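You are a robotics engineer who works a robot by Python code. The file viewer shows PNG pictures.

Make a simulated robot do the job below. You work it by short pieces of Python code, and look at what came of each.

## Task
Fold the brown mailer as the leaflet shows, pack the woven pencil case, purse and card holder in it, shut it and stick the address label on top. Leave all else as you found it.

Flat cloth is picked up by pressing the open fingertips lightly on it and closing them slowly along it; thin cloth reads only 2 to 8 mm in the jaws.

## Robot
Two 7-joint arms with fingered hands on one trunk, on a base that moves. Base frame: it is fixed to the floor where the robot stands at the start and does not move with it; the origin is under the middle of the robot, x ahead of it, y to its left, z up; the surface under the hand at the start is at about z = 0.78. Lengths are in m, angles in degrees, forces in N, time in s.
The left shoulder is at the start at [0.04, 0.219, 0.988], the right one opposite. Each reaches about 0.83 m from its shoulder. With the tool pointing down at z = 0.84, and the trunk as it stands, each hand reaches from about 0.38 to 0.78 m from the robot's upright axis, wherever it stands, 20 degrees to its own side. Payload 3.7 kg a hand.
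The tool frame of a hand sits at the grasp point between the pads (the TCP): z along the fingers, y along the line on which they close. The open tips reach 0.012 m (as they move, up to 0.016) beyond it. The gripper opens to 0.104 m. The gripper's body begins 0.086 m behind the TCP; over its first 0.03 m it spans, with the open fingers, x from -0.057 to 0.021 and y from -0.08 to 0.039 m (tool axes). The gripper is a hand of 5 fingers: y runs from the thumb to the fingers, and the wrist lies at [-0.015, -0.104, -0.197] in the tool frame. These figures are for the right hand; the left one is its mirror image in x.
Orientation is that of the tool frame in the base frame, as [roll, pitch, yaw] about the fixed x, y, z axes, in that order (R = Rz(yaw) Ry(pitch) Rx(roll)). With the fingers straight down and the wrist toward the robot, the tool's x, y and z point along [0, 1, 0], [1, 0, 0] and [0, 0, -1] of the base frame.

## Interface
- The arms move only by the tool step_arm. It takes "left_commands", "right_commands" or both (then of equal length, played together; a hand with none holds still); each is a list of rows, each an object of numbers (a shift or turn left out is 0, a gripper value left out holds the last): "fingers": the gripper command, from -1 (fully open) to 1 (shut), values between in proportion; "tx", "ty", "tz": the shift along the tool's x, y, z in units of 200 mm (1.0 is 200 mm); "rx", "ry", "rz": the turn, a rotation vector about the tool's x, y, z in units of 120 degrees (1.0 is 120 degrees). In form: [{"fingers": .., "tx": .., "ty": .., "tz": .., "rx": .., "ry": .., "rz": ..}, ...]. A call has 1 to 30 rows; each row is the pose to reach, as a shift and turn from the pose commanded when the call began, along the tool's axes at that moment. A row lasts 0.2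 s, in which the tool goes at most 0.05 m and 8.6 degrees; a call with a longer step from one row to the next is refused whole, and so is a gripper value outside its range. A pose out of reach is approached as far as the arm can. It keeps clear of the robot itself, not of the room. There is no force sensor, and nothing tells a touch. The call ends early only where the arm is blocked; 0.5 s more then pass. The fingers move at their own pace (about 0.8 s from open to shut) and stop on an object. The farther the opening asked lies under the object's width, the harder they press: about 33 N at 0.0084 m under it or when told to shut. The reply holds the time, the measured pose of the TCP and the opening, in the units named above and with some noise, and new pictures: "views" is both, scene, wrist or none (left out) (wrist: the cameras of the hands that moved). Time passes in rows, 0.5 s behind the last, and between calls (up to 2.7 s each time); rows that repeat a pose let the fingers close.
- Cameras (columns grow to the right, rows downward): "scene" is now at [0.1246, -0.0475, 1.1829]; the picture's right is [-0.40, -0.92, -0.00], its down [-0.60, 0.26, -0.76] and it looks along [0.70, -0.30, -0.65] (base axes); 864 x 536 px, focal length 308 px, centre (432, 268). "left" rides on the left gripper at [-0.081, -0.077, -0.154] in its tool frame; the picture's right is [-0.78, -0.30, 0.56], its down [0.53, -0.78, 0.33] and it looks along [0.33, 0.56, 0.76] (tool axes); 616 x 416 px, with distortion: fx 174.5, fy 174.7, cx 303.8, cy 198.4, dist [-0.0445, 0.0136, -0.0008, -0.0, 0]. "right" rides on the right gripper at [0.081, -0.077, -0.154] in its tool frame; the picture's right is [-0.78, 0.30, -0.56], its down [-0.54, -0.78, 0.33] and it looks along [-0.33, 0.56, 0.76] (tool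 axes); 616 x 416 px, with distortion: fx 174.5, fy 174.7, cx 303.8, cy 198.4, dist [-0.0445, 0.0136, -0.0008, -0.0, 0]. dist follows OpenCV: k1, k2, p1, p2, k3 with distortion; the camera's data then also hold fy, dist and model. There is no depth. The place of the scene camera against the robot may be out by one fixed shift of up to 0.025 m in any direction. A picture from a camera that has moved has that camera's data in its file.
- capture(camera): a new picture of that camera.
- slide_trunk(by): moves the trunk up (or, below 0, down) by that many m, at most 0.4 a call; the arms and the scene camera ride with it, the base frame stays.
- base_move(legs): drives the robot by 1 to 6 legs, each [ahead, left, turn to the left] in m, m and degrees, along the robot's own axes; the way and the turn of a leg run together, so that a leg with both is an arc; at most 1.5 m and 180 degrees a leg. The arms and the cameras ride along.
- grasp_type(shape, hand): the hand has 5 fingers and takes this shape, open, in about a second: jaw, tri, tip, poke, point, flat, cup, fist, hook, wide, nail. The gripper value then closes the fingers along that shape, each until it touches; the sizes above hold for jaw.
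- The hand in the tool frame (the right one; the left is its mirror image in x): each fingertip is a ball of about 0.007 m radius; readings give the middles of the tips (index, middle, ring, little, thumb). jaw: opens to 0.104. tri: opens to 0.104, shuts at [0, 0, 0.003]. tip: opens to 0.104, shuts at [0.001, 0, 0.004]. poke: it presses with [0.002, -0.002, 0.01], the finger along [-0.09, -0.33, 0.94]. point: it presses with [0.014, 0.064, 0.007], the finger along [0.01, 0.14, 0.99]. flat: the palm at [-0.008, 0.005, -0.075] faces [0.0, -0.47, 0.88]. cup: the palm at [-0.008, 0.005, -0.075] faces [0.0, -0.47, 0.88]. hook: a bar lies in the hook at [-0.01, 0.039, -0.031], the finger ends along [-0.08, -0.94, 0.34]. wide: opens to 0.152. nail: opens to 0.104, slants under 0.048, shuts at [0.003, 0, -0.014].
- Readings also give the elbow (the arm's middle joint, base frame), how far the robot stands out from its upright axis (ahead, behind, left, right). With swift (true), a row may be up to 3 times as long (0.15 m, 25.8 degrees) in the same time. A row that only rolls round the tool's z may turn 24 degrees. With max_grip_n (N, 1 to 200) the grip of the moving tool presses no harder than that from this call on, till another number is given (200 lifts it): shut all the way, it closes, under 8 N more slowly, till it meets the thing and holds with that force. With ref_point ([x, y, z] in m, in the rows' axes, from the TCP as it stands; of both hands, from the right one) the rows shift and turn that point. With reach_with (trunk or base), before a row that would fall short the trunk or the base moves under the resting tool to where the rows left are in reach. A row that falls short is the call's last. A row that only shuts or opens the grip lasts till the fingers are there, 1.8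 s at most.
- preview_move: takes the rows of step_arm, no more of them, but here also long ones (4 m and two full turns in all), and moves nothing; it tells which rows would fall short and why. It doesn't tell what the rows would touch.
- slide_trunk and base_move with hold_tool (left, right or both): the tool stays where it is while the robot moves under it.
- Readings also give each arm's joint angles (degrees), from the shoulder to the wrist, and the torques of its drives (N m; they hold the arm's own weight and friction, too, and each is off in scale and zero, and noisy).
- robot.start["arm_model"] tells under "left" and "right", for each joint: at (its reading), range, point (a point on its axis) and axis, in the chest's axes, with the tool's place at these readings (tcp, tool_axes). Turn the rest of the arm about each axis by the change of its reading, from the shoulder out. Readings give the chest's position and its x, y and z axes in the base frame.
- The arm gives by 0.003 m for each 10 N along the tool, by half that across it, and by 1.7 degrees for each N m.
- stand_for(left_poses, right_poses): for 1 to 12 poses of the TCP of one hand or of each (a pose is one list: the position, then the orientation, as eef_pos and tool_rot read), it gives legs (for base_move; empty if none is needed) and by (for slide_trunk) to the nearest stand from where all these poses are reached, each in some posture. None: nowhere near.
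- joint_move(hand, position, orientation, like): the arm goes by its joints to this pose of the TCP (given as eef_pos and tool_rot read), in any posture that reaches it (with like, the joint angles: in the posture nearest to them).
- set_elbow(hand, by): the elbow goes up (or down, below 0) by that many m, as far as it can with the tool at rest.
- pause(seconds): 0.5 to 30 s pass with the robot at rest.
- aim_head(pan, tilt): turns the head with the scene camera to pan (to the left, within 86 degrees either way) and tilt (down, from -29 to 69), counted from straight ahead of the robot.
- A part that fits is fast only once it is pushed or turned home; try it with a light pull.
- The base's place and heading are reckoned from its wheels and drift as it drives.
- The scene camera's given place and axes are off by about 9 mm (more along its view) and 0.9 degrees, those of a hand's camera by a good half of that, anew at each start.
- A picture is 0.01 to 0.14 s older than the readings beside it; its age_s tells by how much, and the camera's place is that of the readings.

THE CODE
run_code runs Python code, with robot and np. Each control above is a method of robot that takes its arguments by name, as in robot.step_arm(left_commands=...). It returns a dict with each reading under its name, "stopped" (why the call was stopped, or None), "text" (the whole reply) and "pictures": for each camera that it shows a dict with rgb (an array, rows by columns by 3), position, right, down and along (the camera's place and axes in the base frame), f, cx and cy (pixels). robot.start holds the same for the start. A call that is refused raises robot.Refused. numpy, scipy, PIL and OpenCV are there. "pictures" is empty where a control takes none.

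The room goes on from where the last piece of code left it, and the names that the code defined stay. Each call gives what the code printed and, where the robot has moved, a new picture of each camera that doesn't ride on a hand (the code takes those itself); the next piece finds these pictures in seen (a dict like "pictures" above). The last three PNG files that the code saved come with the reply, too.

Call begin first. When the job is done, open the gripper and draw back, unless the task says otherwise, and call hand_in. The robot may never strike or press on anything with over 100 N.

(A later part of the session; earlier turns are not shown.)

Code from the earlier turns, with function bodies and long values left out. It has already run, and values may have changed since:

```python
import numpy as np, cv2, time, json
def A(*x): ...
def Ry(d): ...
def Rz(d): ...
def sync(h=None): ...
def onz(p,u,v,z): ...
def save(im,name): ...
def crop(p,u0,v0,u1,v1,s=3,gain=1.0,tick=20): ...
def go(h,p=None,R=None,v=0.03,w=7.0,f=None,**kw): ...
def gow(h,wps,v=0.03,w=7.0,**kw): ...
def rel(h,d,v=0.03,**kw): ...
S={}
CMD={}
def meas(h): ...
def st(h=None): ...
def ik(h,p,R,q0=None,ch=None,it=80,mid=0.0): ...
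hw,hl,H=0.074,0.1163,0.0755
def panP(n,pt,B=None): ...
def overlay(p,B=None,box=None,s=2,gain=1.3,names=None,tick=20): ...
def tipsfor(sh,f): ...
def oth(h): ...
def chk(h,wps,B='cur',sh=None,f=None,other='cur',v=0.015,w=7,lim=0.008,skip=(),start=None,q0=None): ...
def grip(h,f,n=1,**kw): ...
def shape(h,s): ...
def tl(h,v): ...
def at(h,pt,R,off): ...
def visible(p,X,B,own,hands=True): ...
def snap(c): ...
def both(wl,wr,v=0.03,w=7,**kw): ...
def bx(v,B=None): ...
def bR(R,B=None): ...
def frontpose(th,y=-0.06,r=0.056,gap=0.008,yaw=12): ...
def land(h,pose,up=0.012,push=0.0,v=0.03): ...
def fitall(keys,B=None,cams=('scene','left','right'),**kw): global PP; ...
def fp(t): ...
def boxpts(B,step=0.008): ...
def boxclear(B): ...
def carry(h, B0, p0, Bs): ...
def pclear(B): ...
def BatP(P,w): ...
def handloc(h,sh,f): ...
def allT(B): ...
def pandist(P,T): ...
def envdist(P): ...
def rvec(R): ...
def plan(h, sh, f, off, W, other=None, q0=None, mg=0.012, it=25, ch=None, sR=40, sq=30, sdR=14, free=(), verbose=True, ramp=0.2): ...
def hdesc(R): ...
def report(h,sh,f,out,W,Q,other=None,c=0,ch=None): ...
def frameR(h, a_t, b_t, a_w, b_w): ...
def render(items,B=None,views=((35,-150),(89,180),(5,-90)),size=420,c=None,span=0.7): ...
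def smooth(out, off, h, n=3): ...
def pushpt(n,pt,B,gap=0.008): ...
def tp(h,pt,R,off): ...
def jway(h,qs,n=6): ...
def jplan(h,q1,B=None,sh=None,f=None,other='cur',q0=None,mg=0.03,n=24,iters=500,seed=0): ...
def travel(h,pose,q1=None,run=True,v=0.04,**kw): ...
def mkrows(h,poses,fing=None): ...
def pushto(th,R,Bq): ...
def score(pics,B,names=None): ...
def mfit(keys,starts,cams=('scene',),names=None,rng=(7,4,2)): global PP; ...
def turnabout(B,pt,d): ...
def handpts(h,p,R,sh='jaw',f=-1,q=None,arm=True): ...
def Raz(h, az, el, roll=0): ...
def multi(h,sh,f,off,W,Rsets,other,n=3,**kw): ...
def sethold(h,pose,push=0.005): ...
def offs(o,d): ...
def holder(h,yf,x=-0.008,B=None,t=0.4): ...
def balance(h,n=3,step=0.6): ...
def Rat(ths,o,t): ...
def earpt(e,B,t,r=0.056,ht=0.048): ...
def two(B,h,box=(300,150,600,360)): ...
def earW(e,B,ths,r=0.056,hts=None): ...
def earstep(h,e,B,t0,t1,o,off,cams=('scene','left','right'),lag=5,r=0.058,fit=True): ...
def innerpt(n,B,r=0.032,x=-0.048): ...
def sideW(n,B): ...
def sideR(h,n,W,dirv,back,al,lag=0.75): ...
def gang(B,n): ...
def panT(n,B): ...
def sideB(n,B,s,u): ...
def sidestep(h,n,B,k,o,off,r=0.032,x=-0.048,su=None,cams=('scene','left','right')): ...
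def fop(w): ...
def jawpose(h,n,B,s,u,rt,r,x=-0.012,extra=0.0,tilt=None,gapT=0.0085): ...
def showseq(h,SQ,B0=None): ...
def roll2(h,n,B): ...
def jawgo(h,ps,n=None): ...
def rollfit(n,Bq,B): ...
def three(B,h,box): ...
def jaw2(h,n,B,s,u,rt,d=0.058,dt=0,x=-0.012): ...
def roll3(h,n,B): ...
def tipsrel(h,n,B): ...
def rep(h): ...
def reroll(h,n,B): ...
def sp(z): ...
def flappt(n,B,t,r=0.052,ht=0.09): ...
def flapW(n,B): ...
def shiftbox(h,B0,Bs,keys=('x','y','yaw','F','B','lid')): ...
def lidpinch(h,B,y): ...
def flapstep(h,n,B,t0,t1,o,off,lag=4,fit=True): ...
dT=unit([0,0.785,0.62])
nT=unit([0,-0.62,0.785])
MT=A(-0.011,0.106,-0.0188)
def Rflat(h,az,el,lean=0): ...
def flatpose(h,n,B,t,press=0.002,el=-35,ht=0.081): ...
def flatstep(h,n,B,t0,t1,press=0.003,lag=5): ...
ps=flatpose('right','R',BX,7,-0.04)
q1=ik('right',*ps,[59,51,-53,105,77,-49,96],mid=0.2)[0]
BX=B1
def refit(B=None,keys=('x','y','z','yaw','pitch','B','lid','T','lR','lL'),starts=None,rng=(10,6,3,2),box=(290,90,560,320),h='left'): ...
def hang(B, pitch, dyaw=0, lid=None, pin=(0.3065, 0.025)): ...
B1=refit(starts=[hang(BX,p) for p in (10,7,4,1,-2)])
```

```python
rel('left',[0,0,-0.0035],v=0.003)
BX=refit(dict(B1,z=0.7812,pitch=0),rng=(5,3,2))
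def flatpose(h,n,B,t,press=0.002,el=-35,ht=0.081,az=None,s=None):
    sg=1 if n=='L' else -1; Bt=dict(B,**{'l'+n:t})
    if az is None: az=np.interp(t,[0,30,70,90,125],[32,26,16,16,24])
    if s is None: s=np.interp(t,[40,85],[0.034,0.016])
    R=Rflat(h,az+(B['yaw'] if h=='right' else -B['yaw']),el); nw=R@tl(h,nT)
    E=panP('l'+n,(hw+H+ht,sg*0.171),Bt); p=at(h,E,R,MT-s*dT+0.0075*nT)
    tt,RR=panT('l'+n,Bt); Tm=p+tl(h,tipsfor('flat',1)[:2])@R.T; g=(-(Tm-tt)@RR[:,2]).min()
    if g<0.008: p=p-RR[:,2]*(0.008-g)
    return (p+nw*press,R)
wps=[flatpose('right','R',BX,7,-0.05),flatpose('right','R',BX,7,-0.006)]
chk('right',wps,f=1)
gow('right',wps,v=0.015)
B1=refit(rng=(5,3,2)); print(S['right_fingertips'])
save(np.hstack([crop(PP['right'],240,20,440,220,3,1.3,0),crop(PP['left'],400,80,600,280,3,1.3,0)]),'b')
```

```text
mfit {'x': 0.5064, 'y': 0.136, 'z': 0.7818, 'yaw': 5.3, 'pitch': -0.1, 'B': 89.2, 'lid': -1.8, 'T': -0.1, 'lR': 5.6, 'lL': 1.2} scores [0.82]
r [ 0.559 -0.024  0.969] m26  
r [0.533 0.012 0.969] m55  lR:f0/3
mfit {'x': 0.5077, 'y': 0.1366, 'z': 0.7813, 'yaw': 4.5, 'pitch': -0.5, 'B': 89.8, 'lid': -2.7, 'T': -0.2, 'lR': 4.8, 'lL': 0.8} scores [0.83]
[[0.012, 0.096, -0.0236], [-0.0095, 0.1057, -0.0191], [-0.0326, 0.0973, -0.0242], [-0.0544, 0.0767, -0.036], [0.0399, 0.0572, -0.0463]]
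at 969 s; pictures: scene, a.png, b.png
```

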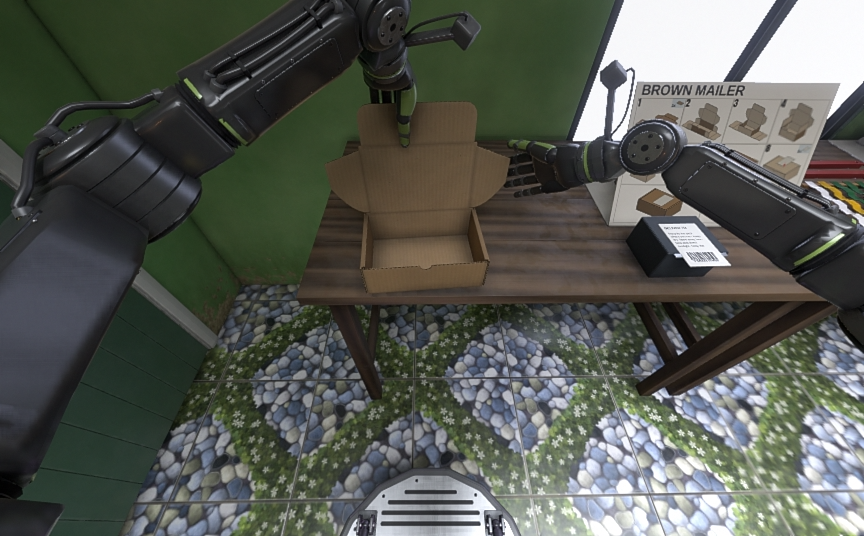

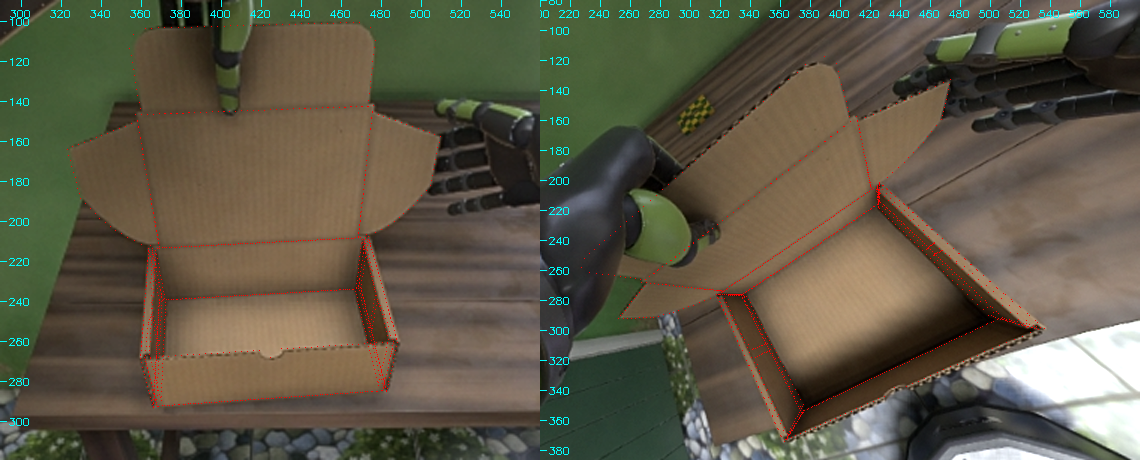

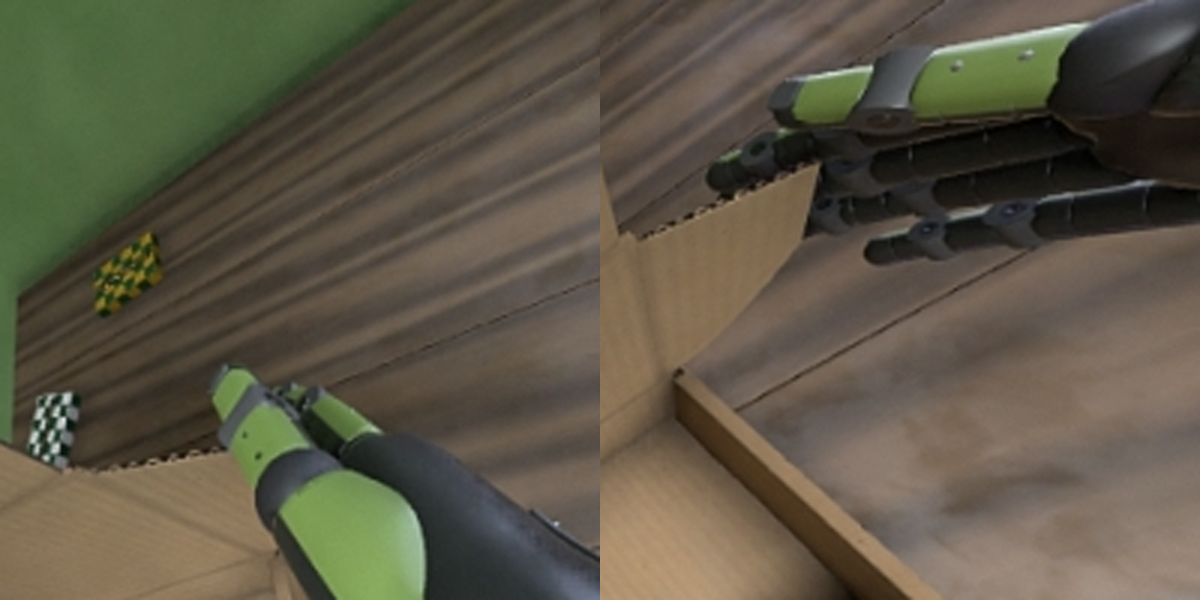

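```python
BN=dict(B1,pitch=0,z=0.7812,yaw=4.5)
L0=CMD['left']
def fstat(h,n,B,t,ref):
    Bn=refit(B,keys=('x','y','z','yaw','pitch','roll','lid','T','l'+n),starts=[dict(hang(B,0,dy,pin=ref),**{'l'+n:t+d}) for d,dy in((0,0),(-12,0),(-12,-5*(1 if n=='R' else -1)),(-24,-5*(1 if n=='R' else -1)),(-20,-10*(1 if n=='R' else -1)),(8,0))],h=oth(h))
    print('finger dev',np.round((A(S[h+'_fingertips'])[:4]-tl(h,tipsfor('flat',1)[:4]))@tl(h,nT)*1000,1)); st(); return Bn
go('right',*flatpose('right','R',BN,7,0.004),v=0.005)
ts=np.linspace(7,35,5)[1:]
both([(L0[0],Rz(8*(k+1)/4)@L0[1]) for k in range(4)],[flatpose('right','R',BN,t,0.004) for t in ts],v=0.01)
B1=fstat('right','R',BN,30,(0.3065,0.025))
```

```text
mfit {'x': 0.5061, 'y': 0.1372, 'z': 0.7817, 'yaw': 3.3, 'pitch': -0.3, 'roll': 0.2, 'lid': -2.4, 'T': 1.7, 'lR': 30.3} scores [0.83, 0.83, 0.83, 0.83]
finger dev [-0.8 -1.4  0.4 -0.9]
left p [0.5887 0.1656 1.0138] err [ 1.2 -0.3 -0.3] deg 0.7 w 0.0001 jaw q [ 90  12 -69  67  50 -89  55] el [0.3  0.39 1.12]
right p [0.5008 0.035  0.9707] err [-0.9 -0.8  1.2] deg 0.6 w 0.0 flat q [ 70  52 -70 104  76 -40 103] el [ 0.18 -0.33  1.05]
at 972 s; pictures: scene, a.png
```

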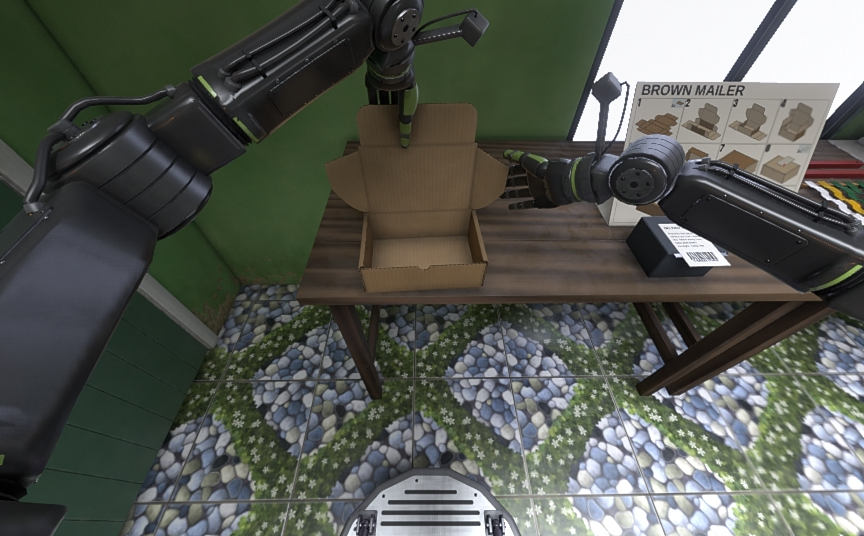

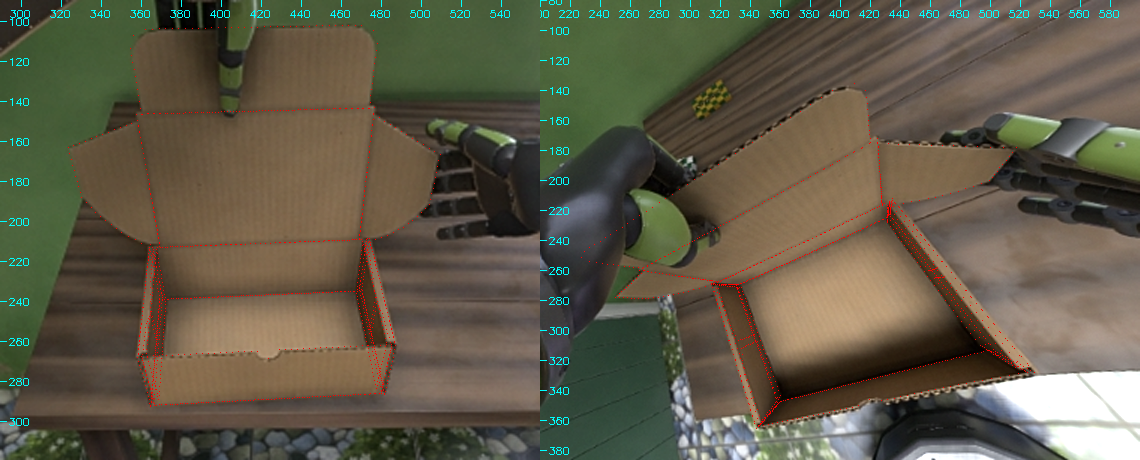

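```python
chk('right',[flatpose('right','R',BN,t,0.004) for t in (60,85,105,125)],B=None,f=1,lim=0.02)
gow('right',[flatpose('right','R',BN,t,0.004) for t in np.linspace(35,60,4)[1:]],v=0.01)
B1=fstat('right','R',B1,55,(0.3065,0.025))
if B1['lR']>47:
    gow('right',[flatpose('right','R',BN,t,0.004) for t in np.linspace(60,85,4)[1:]],v=0.01)
    B1=fstat('right','R',B1,82,(0.3065,0.025))
```

```text
r [0.481 0.059 0.975] m30  
r [0.466 0.081 0.981] m25  
r [0.46  0.092 0.981] m26  
r [0.457 0.104 0.981] m28  
mfit {'x': 0.5044, 'y': 0.1332, 'z': 0.7828, 'yaw': 3.1, 'pitch': 0.3, 'roll': -1.1, 'lid': -2.0, 'T': 3.6, 'lR': 60.3} scores [0.85, 0.85, 0.85, 0.85]
finger dev [ 1.9 -0.3 -0.3 -0.9]
left p [0.5886 0.1652 1.0139] err [ 1.1 -0.8 -0.2] deg 0.5 w 0.0001 jaw q [ 90  12 -69  68  50 -88  55] el [0.3  0.39 1.12]
right p [0.4803 0.0589 0.9764] err [-0.9  0.1  1.3] deg 0.5 w 0.0962 flat q [ 68  51 -69 114  57 -46 126] el [ 0.18 -0.33  1.05]
mfit {'x': 0.5036, 'y': 0.1358, 'z': 0.7819, 'yaw': 3.6, 'pitch': 0.1, 'roll': -0.5, 'lid': -2.6, 'T': 5.3, 'lR': 85.3} scores [0.87, 0.87, 0.87, 0.87]
finger dev [-0.1 -0.3  0.9 -0.9]
left p [0.5887 0.1658 1.0139] err [ 1.2 -0.1 -0.2] deg 0.5 w 0.0001 jaw q [ 90  12 -69  68  50 -88  55] el [0.3  0.39 1.12]
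right p [0.4659 0.0822 0.9813] err [-0.2  1.4 -0. ] deg 0.4 w 0.0001 flat q [ 67  48 -68 118  50 -51 136] el [ 0.19 -0.32  1.03]
at 975 s; pictures: scene, a.png
```

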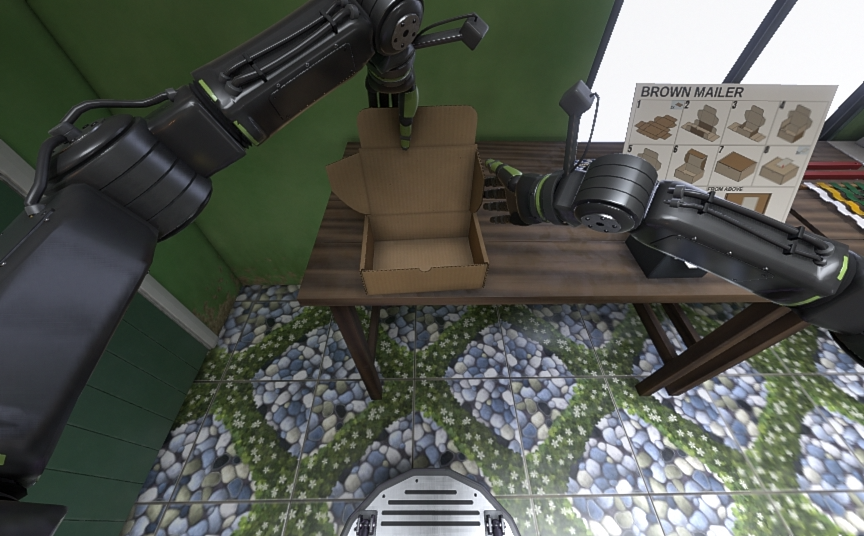

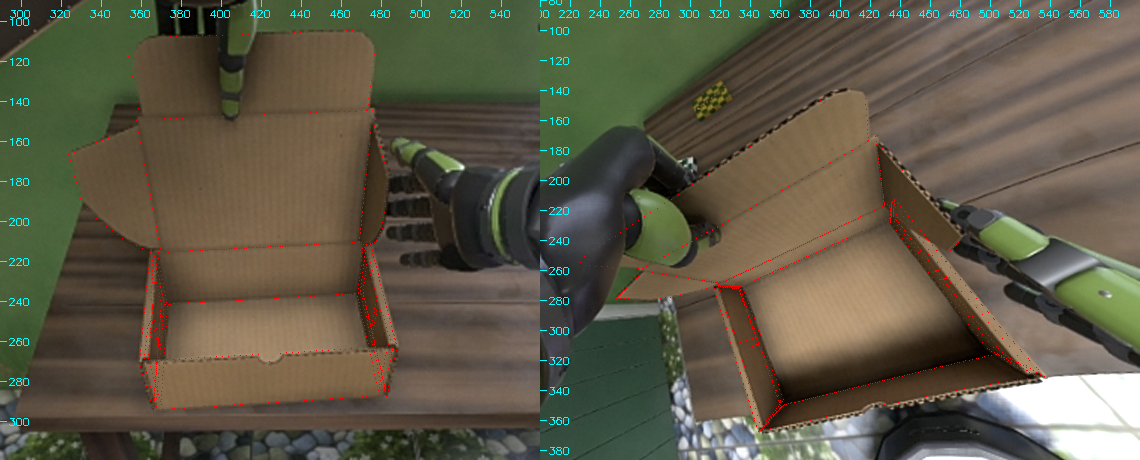

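```python
ts=np.linspace(85,108,4)[1:]
both([(L0[0],Rz(8-4*(k+1)/3)@L0[1]) for k in range(3)],[flatpose('right','R',BN,t,0.004) for t in ts],v=0.01)
B1=fstat('right','R',B1,108,(0.3065,0.025))
gow('right',[flatpose('right','R',BN,t,0.004) for t in (113,118)],v=0.008)
B1=fstat('right','R',B1,120,(0.3065,0.025))
```

```text
mfit {'x': 0.5031, 'y': 0.1411, 'z': 0.7828, 'yaw': 3.6, 'pitch': 0.2, 'roll': 1.0, 'lid': -2.4, 'T': 4.3, 'lR': 107.0} scores [0.85, 0.85, 0.85, 0.85]
finger dev [ 1.4 -0.7  0.9 -0.9]
left p [0.5879 0.1655 1.015 ] err [ 0.4 -0.5  0.9] deg 0.5 w 0.0001 jaw q [ 89  13 -68  68  51 -87  52] el [0.3  0.4  1.12]
right p [0.457  0.0939 0.9816] err [-2.3 -0.1  0.2] deg 0.4 w 0.0958 flat q [ 68  47 -69 118  53 -50 131] el [ 0.2  -0.31  1.04]
mfit {'x': 0.5045, 'y': 0.1399, 'z': 0.7827, 'yaw': 4.1, 'pitch': 0.2, 'roll': 0.8, 'lid': -2.1, 'T': 4.4, 'lR': 118.6} scores [0.85, 0.85, 0.85, 0.85]
finger dev [ 1.  -0.7  0.9 -0.9]
left p [0.5879 0.1655 1.0152] err [ 0.4 -0.4  1.1] deg 0.5 w 0.0001 jaw q [ 89  13 -68  68  51 -87  52] el [0.3  0.39 1.12]
right p [0.4561 0.099  0.9825] err [-1.2 -0.5  1.1] deg 0.3 w 0.0 flat q [ 70  47 -71 117  55 -48 129] el [ 0.2  -0.31  1.04]
at 977 s; pictures: scene, a.png
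```

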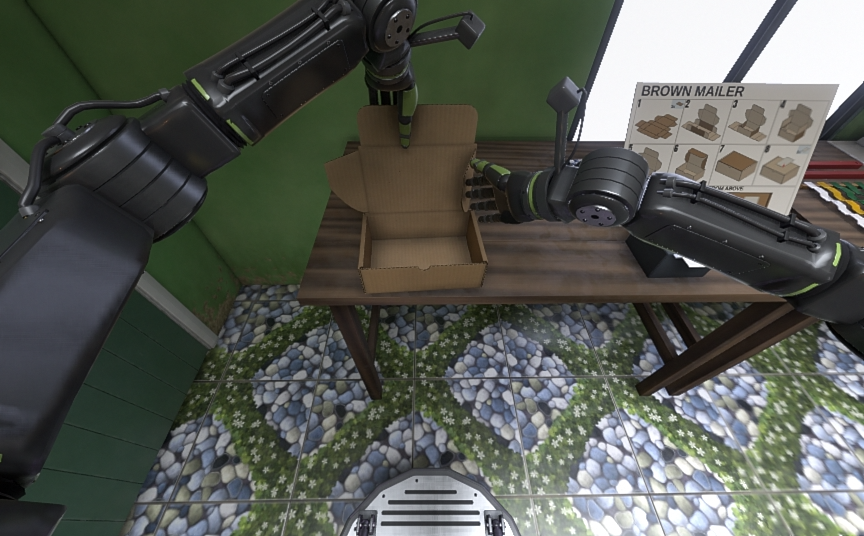

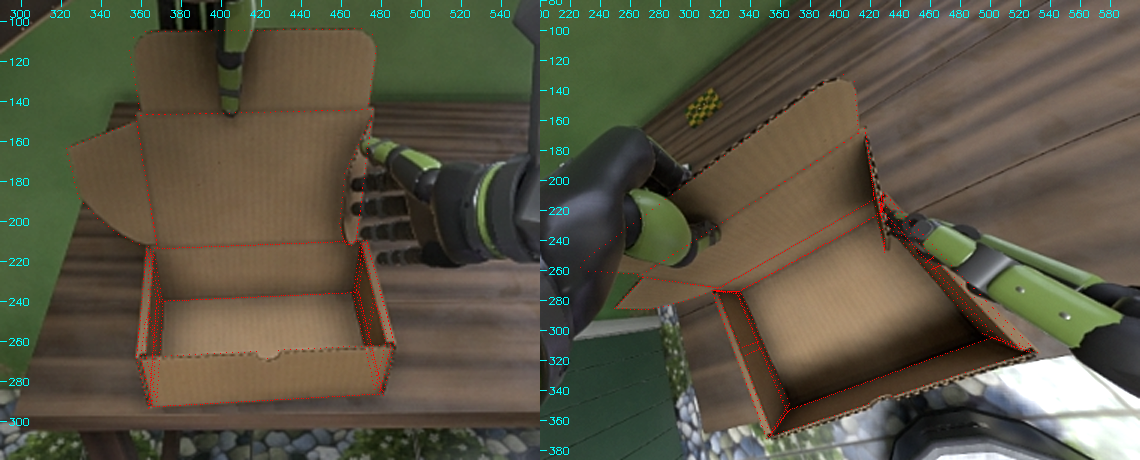

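```python
go('right',*flatpose('right','R',BN,124,0.004),v=0.008)
B1=fstat('right','R',B1,124,(0.3065,0.025))
ts=[112,100,88,76]
both([(L0[0],Rz(4-(k+1))@L0[1]) for k in range(4)],[flatpose('right','R',BN,t,0.0) for t in ts],v=0.01)
go('right',*flatpose('right','R',BN,76,-0.03),v=0.015)
B1=fstat('right','R',B1,88,(0.3065,0.025))
```

```text
mfit {'x': 0.5044, 'y': 0.1399, 'z': 0.7834, 'yaw': 4.0, 'pitch': 0.1, 'roll': 0.8, 'lid': -1.9, 'T': 3.2, 'lR': 119.7} scores [0.84, 0.83, 0.83, 0.83]
finger dev [ 1.4 -0.7  0.9 -0.9]
left p [0.5879 0.1655 1.0152] err [ 0.4 -0.5  1.1] deg 0.5 w 0.0001 jaw q [ 89  13 -68  68  51 -87  52] el [0.3  0.39 1.12]
right p [0.456  0.1033 0.9809] err [-0.6  0.4 -0.5] deg 0.5 w 0.0958 flat q [ 70  46 -71 116  57 -47 127] el [ 0.2  -0.31  1.04]
mfit {'x': 0.5088, 'y': 0.1372, 'z': 0.7813, 'yaw': 5.5, 'pitch': 0.0, 'roll': 0.6, 'lid': -2.3, 'T': 2.3, 'lR': 82.4} scores [0.82, 0.82, 0.82, 0.82]
finger dev [ 0.8 -0.7  0.9 -0.9]
left p [0.5881 0.1672 1.0137] err [ 0.6  1.3 -0.4] deg 0.4 w 0.0001 jaw q [ 89  14 -68  69  52 -85  48] el [0.3  0.4  1.11]
right p [0.4803 0.045  0.9797] err [-2.8  2.4  0.6] deg 0.3 w 0.0958 flat q [ 68  53 -68 115  56 -47 128] el [ 0.18 -0.33  1.04]
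at 980 s; pictures: scene, a.png
```

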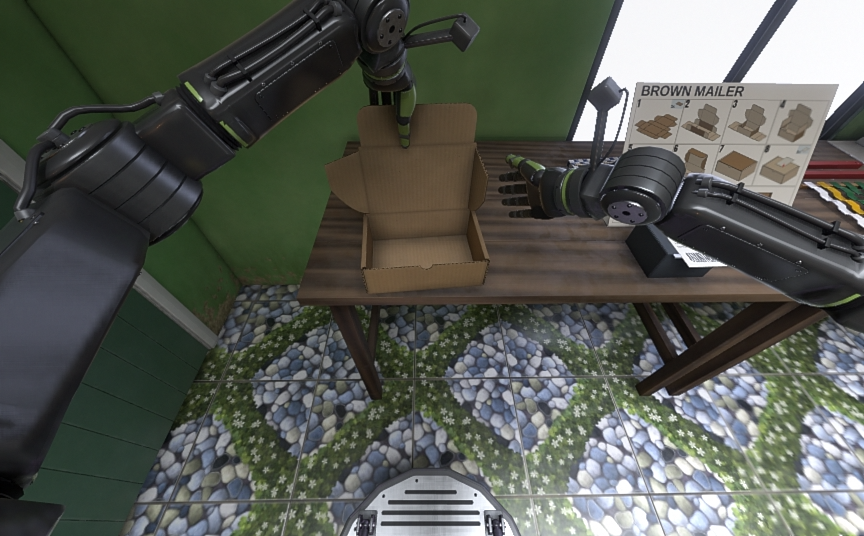

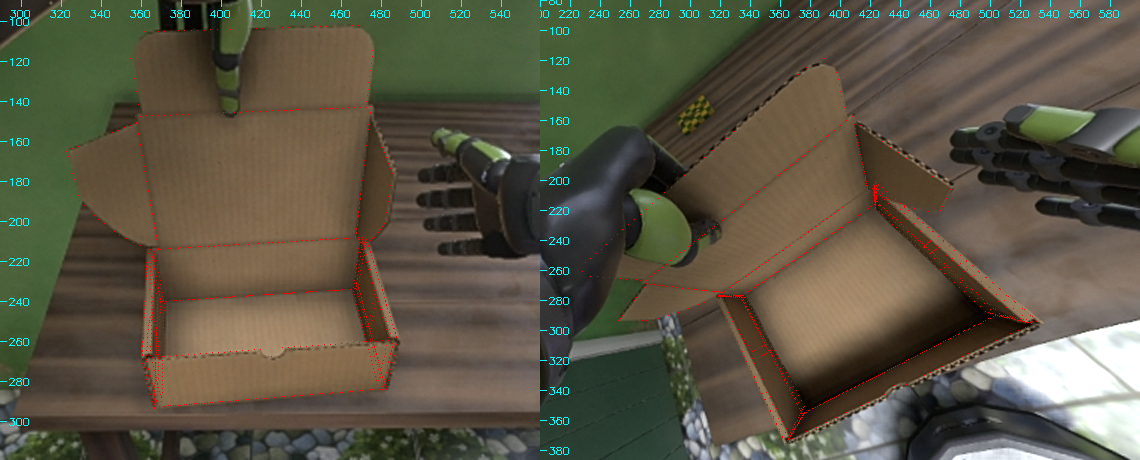

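```python
BN=dict(B1,pitch=0,roll=0,z=0.7812,yaw=4.5)
go('right',*flatpose('right','R',BN,82,0.0,s=0.02),v=0.012)
ts=[95,106,116,124,130]
both([(L0[0],Rz(min(4,2*(k+1)))@L0[1]) for k in range(5)],[flatpose('right','R',BN,t,0.004,s=0.02) for t in ts],v=0.008)
B1=fstat('right','R',B1,128,(0.3065,0.025))
```

```text
mfit {'x': 0.5068, 'y': 0.1345, 'z': 0.7825, 'yaw': 6.8, 'pitch': 0.2, 'roll': 0.2, 'lid': -1.7, 'T': 1.9, 'lR': 123.7} scores [0.84, 0.84, 0.84, 0.84]
finger dev [-0.8 -0.7  0.9 -0.9]
left p [0.587  0.1665 1.0145] err [-0.5  0.5  0.4] deg 0.5 w 0.0001 jaw q [ 89  13 -68  68  51 -87  51] el [0.3  0.39 1.12]
right p [0.4581 0.1077 0.9785] err [-1.  -0.8 -0.5] deg 0.6 w 0.0 flat q [ 69  45 -70 115  56 -48 127] el [ 0.2  -0.31  1.04]
at 983 s; pictures: scene, a.png
```

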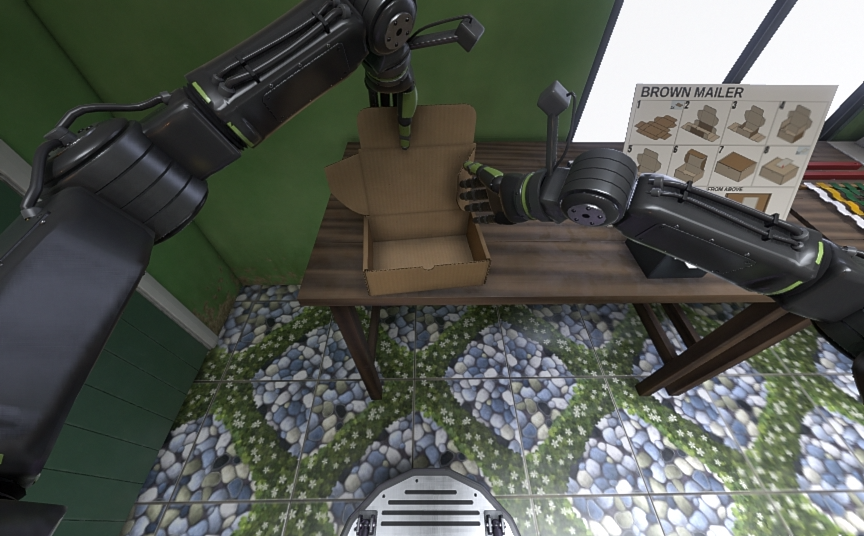

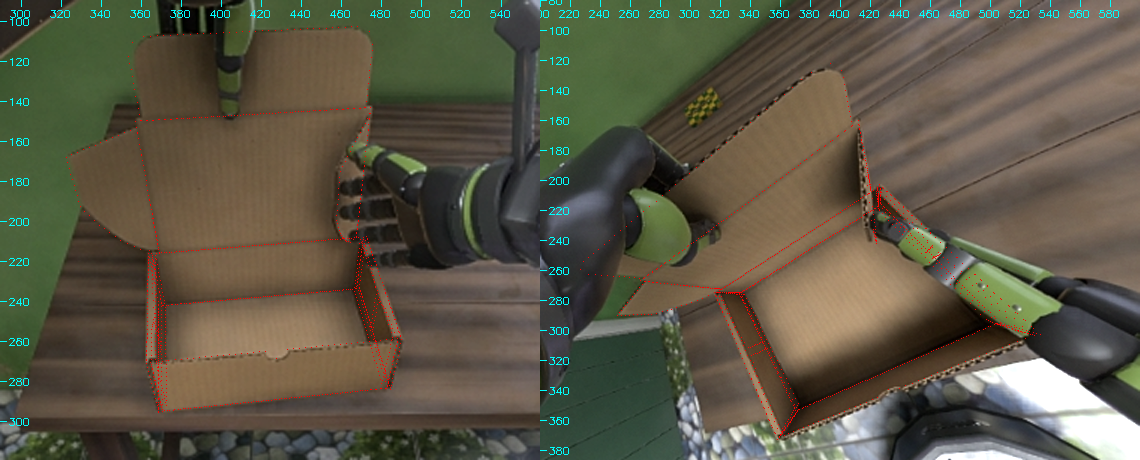

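```python
both([(L0[0],Rz(1)@L0[1])],[offs(CMD['right'],A(0.001,0.006,0))],v=0.004)
B1=fstat('right','R',B1,129,(0.3065,0.025))
ts=[122,110,98,86]
both([L0]*4,[flatpose('right','R',BN,t,0.0,s=0.02) for t in ts],v=0.01)
go('right',*flatpose('right','R',BN,80,-0.03),v=0.015)
B1=fstat('right','R',B1,90,(0.3065,0.025))
```

```text
mfit {'x': 0.5104, 'y': 0.1357, 'z': 0.7801, 'yaw': 5.8, 'pitch': -0.1, 'roll': 0.4, 'lid': -1.6, 'T': 1.3, 'lR': 134.4} scores [0.83, 0.83, 0.83, 0.82]
finger dev [ 2.  -0.7  0.9 -0.9]
left p [0.5878 0.1648 1.0134] err [ 0.3 -1.2 -0.7] deg 0.5 w 0.0001 jaw q [ 88  14 -68  69  52 -86  49] el [0.3  0.4  1.12]
right p [0.4582 0.1143 0.977 ] err [-1.9 -0.2 -2. ] deg 0.7 w 0.0959 flat q [ 69  44 -70 114  55 -48 128] el [ 0.21 -0.3   1.04]
mfit {'x': 0.5112, 'y': 0.1331, 'z': 0.7808, 'yaw': 6.0, 'pitch': -0.1, 'roll': -0.2, 'lid': -1.5, 'T': 2.2, 'lR': 92.9} scores [0.84, 0.84, 0.84, 0.84]
finger dev [ 1.4 -0.7  0.9 -0.9]
left p [0.5877 0.1644 1.0132] err [ 0.2 -1.6 -0.9] deg 0.2 w 0.0001 jaw q [ 89  14 -67  69  52 -85  48] el [0.3  0.4  1.11]
right p [0.4789 0.046  0.9785] err [-2.2 -0.5 -1.6] deg 0.3 w 0.0001 flat q [ 68  53 -69 115  56 -46 129] el [ 0.18 -0.34  1.05]
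at 987 s; pictures: scene, a.png
```

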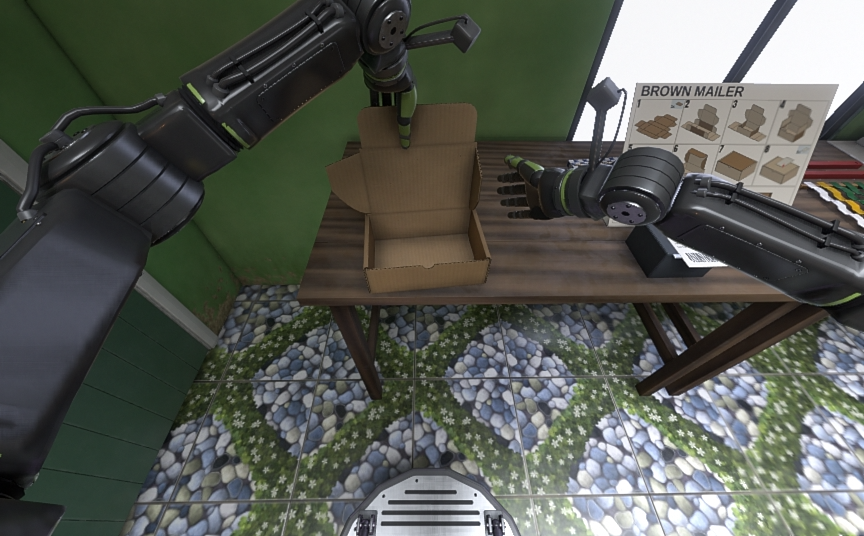

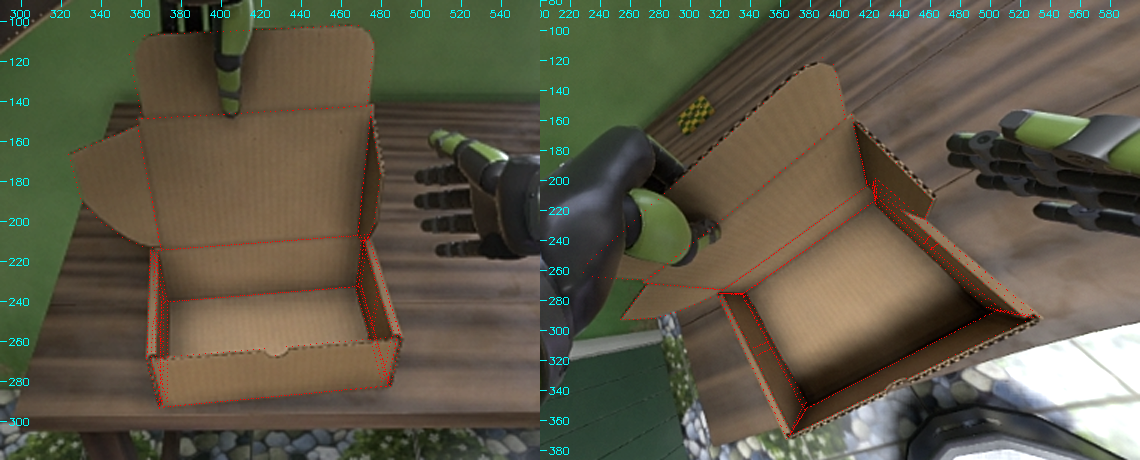

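```python
BX=dict(B1,pitch=0,roll=0,z=0.7812)
p=PP['scene']; print([np.round(onz(p,u,v,0),2) for u,v in((155,440),(215,350),(243,288),(290,286))])
rel('right',[-0.02,-0.05,0.03])
go('left',L0[0]+A(0,0,0.003),Rz(-8)@L0[1],w=3); rel('left',[0,0,-0.003],v=0.003)
grip('left',0.6,max_grip_n=200); grip('left',fop(0.04),2)
B1=refit(hang(BX,0,-8),starts=[hang(BX,0,d) for d in(-4,-8,-12)]); st('left')
```

```text
[array([0.33, 1.13, 0.  ]), array([0.69, 1.07, 0.  ]), array([1.03, 1.07, 0.  ]), array([1.04, 0.84, 0.  ])]
mfit {'x': 0.5074, 'y': 0.1445, 'z': 0.7796, 'yaw': -1.7, 'pitch': -0.2, 'B': 88.3, 'lid': 0.6, 'T': 0.3, 'lR': 92.9, 'lL': 1.9} scores [0.83, 0.83, 0.83]
left p [0.5872 0.1648 1.0129] err [-0.3 -1.2 -1.2] deg 0.2 w 0.0389 jaw q [ 88  15 -66  69  55 -82  39] el [0.3  0.4  1.11]
at 992 s; pictures: scene, a.png
```

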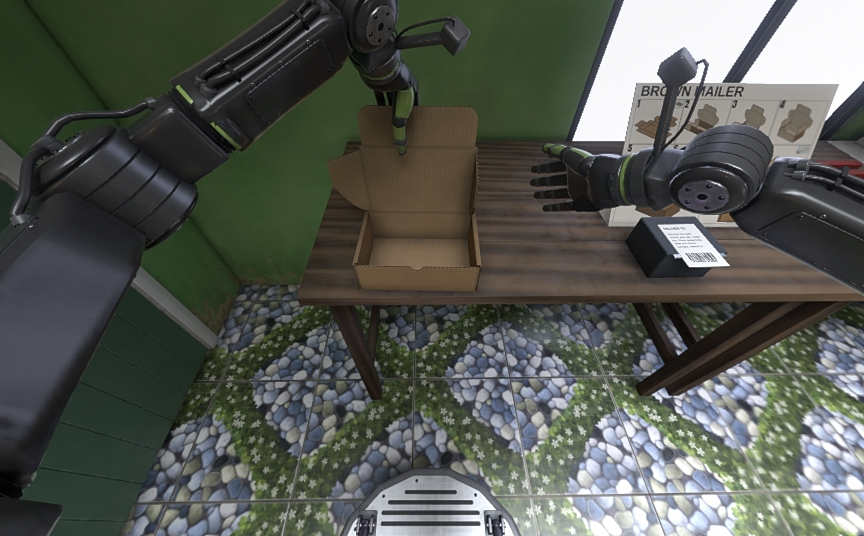

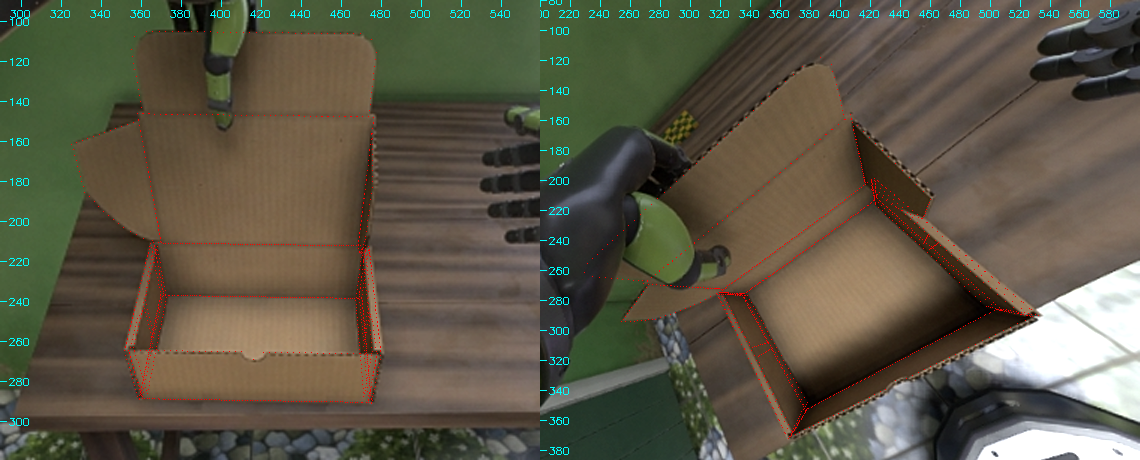

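```python
BX=dict(B1,pitch=0,roll=0,z=0.7812)
up=offs(CMD['left'],(0,0,0.085)); chk('left',[up]); go('left',*up,v=0.02)
ps=flatpose('left','L',BX,2,-0.07); q1=ik('left',*ps,[68,56,-66,99,89,-42,87],mid=0.2)[0]; print(q1)
# travel in jaw shape to a pose well clear, flatten there
ps0=offs(ps,(-0.04,0.03,0.03)); q0_=ik('left',*ps0,q1,mid=0.2)[0]
travel('left',ps0,q0_); shape('left','flat')
shape('right','jaw'); grip('right',fop(0.04),2)
pin=lidpinch('right',BX,-0.025); up=offs(pin,(0,0,0.085))
q1=ik('right',*up,[89,14,-68,68,53,-84,47],mid=0.2)[0]; print(q1)
travel('right',up,q1); chk('right',[pin]); st()
```

```text
l [0.587 0.166 1.099] m36  
[ 60.7709  49.876  -50.4633  77.5798 100.4321 -53.7373  60.9301]
jplan cost 3.7 worst 0.001
[103.6703   6.4476 -77.4876  55.8639  68.3238 -81.7779  42.5107]
jplan cost 5.5 worst 0.000
r [0.586 0.117 1.014] m31  
left p [0.5251 0.3568 0.9967] err [-0.7  2.7 -1.5] deg 0.6 w 0.0 flat q [ 48  50 -26  86  92 -67  64] el [0.16 0.58 0.99]
right p [0.5854 0.1184 1.0996] err [-0.4  1.2  1. ] deg 0.2 w 0.0396 jaw q [105   6 -80  55  70 -81  43] el [ 0.29 -0.11  1.2 ]
at 1014 s; pictures: scene
```

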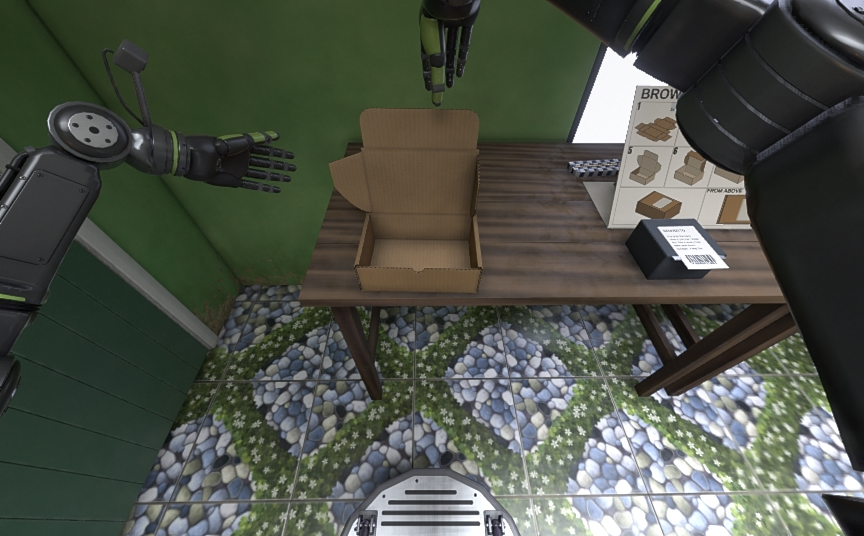

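```python
go('right',*pin,v=0.015); grip('right',0.75); grip('right',1,2,max_grip_n=25)
B1=refit(BX,starts=[hang(BX,0,d,pin=(0.3065,-0.025)) for d in(-4,0,4)],h='right'); st()
BN=dict(B1,pitch=0,roll=0,z=0.7812)
chk('left',[flatpose('left','L',BN,2,-0.05),flatpose('left','L',BN,2,-0.006)],B=BN,f=1)
chk('left',[flatpose('left','L',BN,t,0.004) for t in (2,30,60,85,105,130)],B=None,f=1,lim=0.02)
```

```text
mfit {'x': 0.5061, 'y': 0.1441, 'z': 0.7805, 'yaw': -1.4, 'pitch': 0.2, 'B': 88.7, 'lid': -0.0, 'T': 0.9, 'lR': 93.0, 'lL': 1.4} scores [0.87, 0.86, 0.86]
left p [0.5252 0.3568 0.9966] err [-0.6  2.7 -1.6] deg 0.5 w 0.0 flat q [ 48  50 -26  86  92 -67  64] el [0.16 0.58 0.99]
right p [0.5844 0.1173 1.0112] err [-1.4  0.1 -2.4] deg 0.2 w 0.0001 jaw q [ 97  10 -84  65  65 -75  50] el [ 0.3  -0.13  1.16]
l [0.553 0.307 0.968] m49  
l [0.529 0.27  0.968] m51  lL:f0/3
l [0.523 0.262 0.968] m49  
l [0.498 0.248 0.969] m37  
l [0.475 0.22  0.974] m26  
l [0.461 0.197 0.98 ] m21  
l [0.455 0.185 0.98 ] m22  
l [0.454 0.169 0.98 ] m23
at 1018 s; pictures: scene, a.png
```

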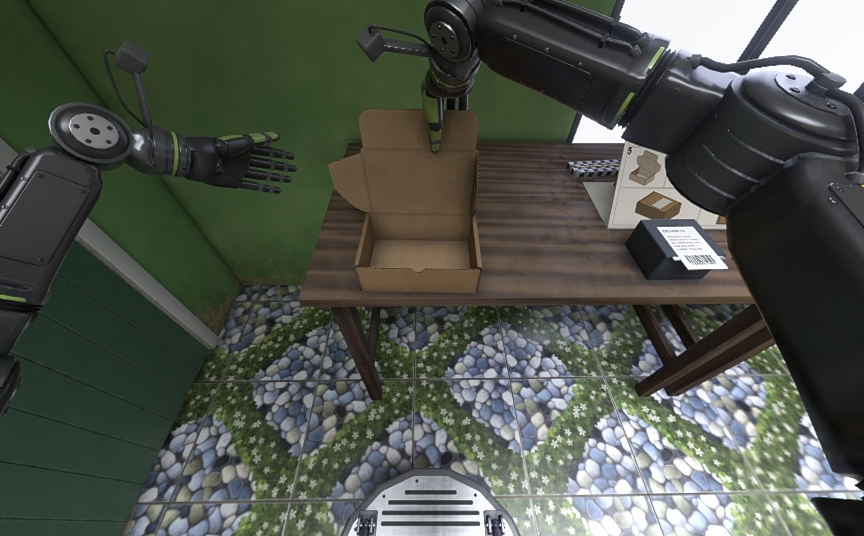

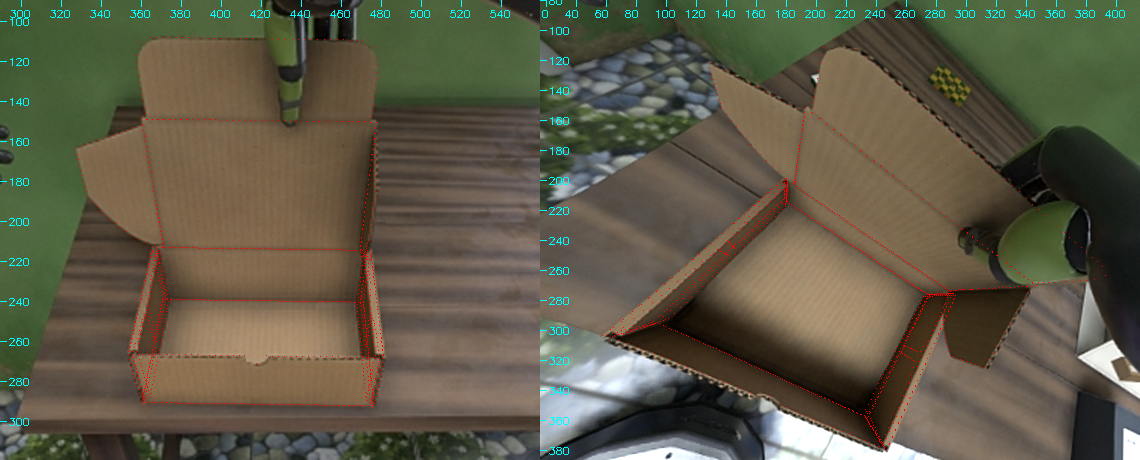

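```python
R0=CMD['right']; ref=(0.3065,-0.025)
gow('left',[flatpose('left','L',BN,2,-0.05),flatpose('left','L',BN,2,-0.006)],v=0.015); sync('left'); go('left',*flatpose('left','L',BN,2,-0.004))
go('left',*flatpose('left','L',BN,5,0.002),v=0.005)
ts=np.linspace(5,35,5)[1:]
both([flatpose('left','L',BN,t,0.004) for t in ts],[(R0[0],Rz(-8*(k+1)/4)@R0[1]) for k in range(4)],v=0.01)
B1=fstat('left','L',BN,30,ref)
```

```text
mfit {'x': 0.5028, 'y': 0.144, 'z': 0.7814, 'yaw': -3.5, 'pitch': 0.2, 'roll': -0.3, 'lid': -1.1, 'T': 1.6, 'lL': 40.5} scores [0.84, 0.84, 0.84, 0.84]
finger dev [ 2.8 -1.5  0.2  3.2]
left p [0.4934 0.2466 0.9705] err [-0.6  2.8  1.4] deg 0.1 w 0.0962 flat q [ 42  46 -33 108  67 -59  96] el [0.16 0.56 0.96]
right p [0.5862 0.1162 1.0135] err [ 0.4 -1.  -0.1] deg 0.5 w 0.0001 jaw q [ 98   8 -85  63  63 -79  58] el [ 0.3  -0.12  1.16]
at 1022 s; pictures: scene, a.png
```

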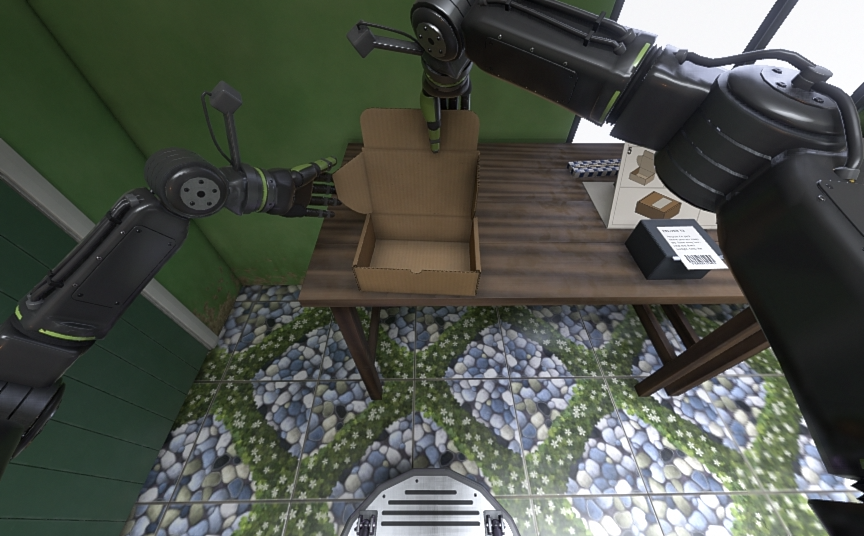

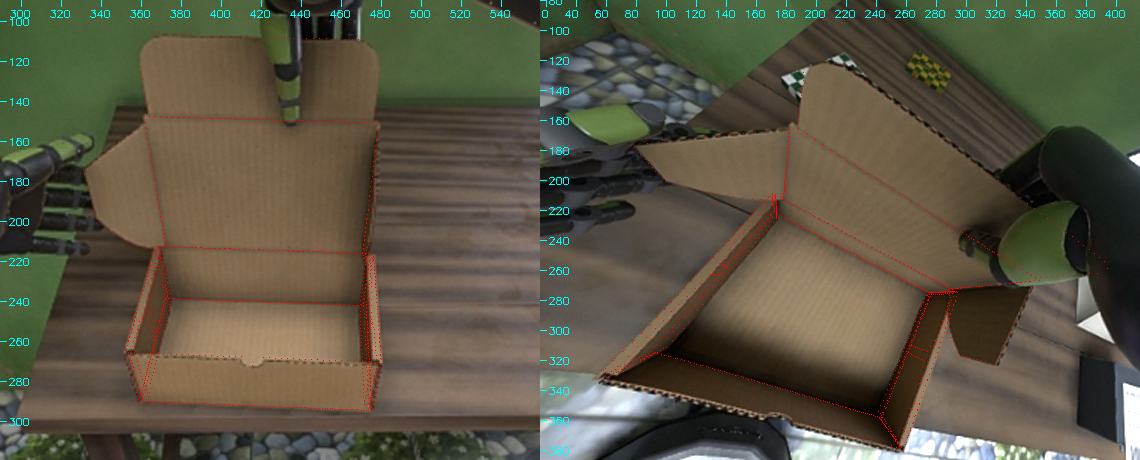

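```python
gow('left',[flatpose('left','L',BN,t,0.004) for t in np.linspace(35,85,7)[1:]],v=0.01)
B1=fstat('left','L',B1,85,ref)
if B1['lL']>72:
    ts=[94,102,110,116,122]
    both([flatpose('left','L',BN,t,0.004,s=0.02) for t in ts],[(R0[0],Rz(-8+1.4*(k+1))@R0[1]) for k in range(5)],v=0.008)
    B1=fstat('left','L',B1,120,ref)
```

```text
mfit {'x': 0.4975, 'y': 0.143, 'z': 0.7817, 'yaw': -2.7, 'pitch': 1.0, 'roll': -0.4, 'lid': -2.8, 'T': 5.6, 'lL': 91.7} scores [0.81, 0.81, 0.81, 0.81]
finger dev [ 3.2 -1.5  0.2  3.2]
left p [0.4601 0.1971 0.9819] err [-0.7  0.1  1.8] deg 0.3 w 0.0002 flat q [ 41  41 -35 122  46 -68 121] el [0.17 0.54 0.94]
right p [0.5862 0.1171 1.0116] err [ 0.4 -0.  -2. ] deg 0.6 w 0.0001 jaw q [ 98   8 -85  63  63 -79  57] el [ 0.3  -0.12  1.17]
mfit {'x': 0.5041, 'y': 0.1415, 'z': 0.781, 'yaw': -1.3, 'pitch': 0.3, 'roll': -0.4, 'lid': -0.8, 'T': 3.3, 'lL': 121.2} scores [0.84, 0.84, 0.84, 0.84]
finger dev [-3.4  1.3  0.2  3.5]
left p [0.4557 0.1772 0.9792] err [1.6 0.5 1.4] deg 0.4 w 0.0002 flat q [ 42  40 -37 119  51 -65 113] el [0.17 0.54 0.95]
right p [0.5876 0.1164 1.0121] err [ 1.8 -0.8 -1.5] deg 0.4 w 0.0001 jaw q [ 97  10 -85  64  65 -75  51] el [ 0.29 -0.13  1.16]
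at 1026 s; pictures: scene, a.png
```

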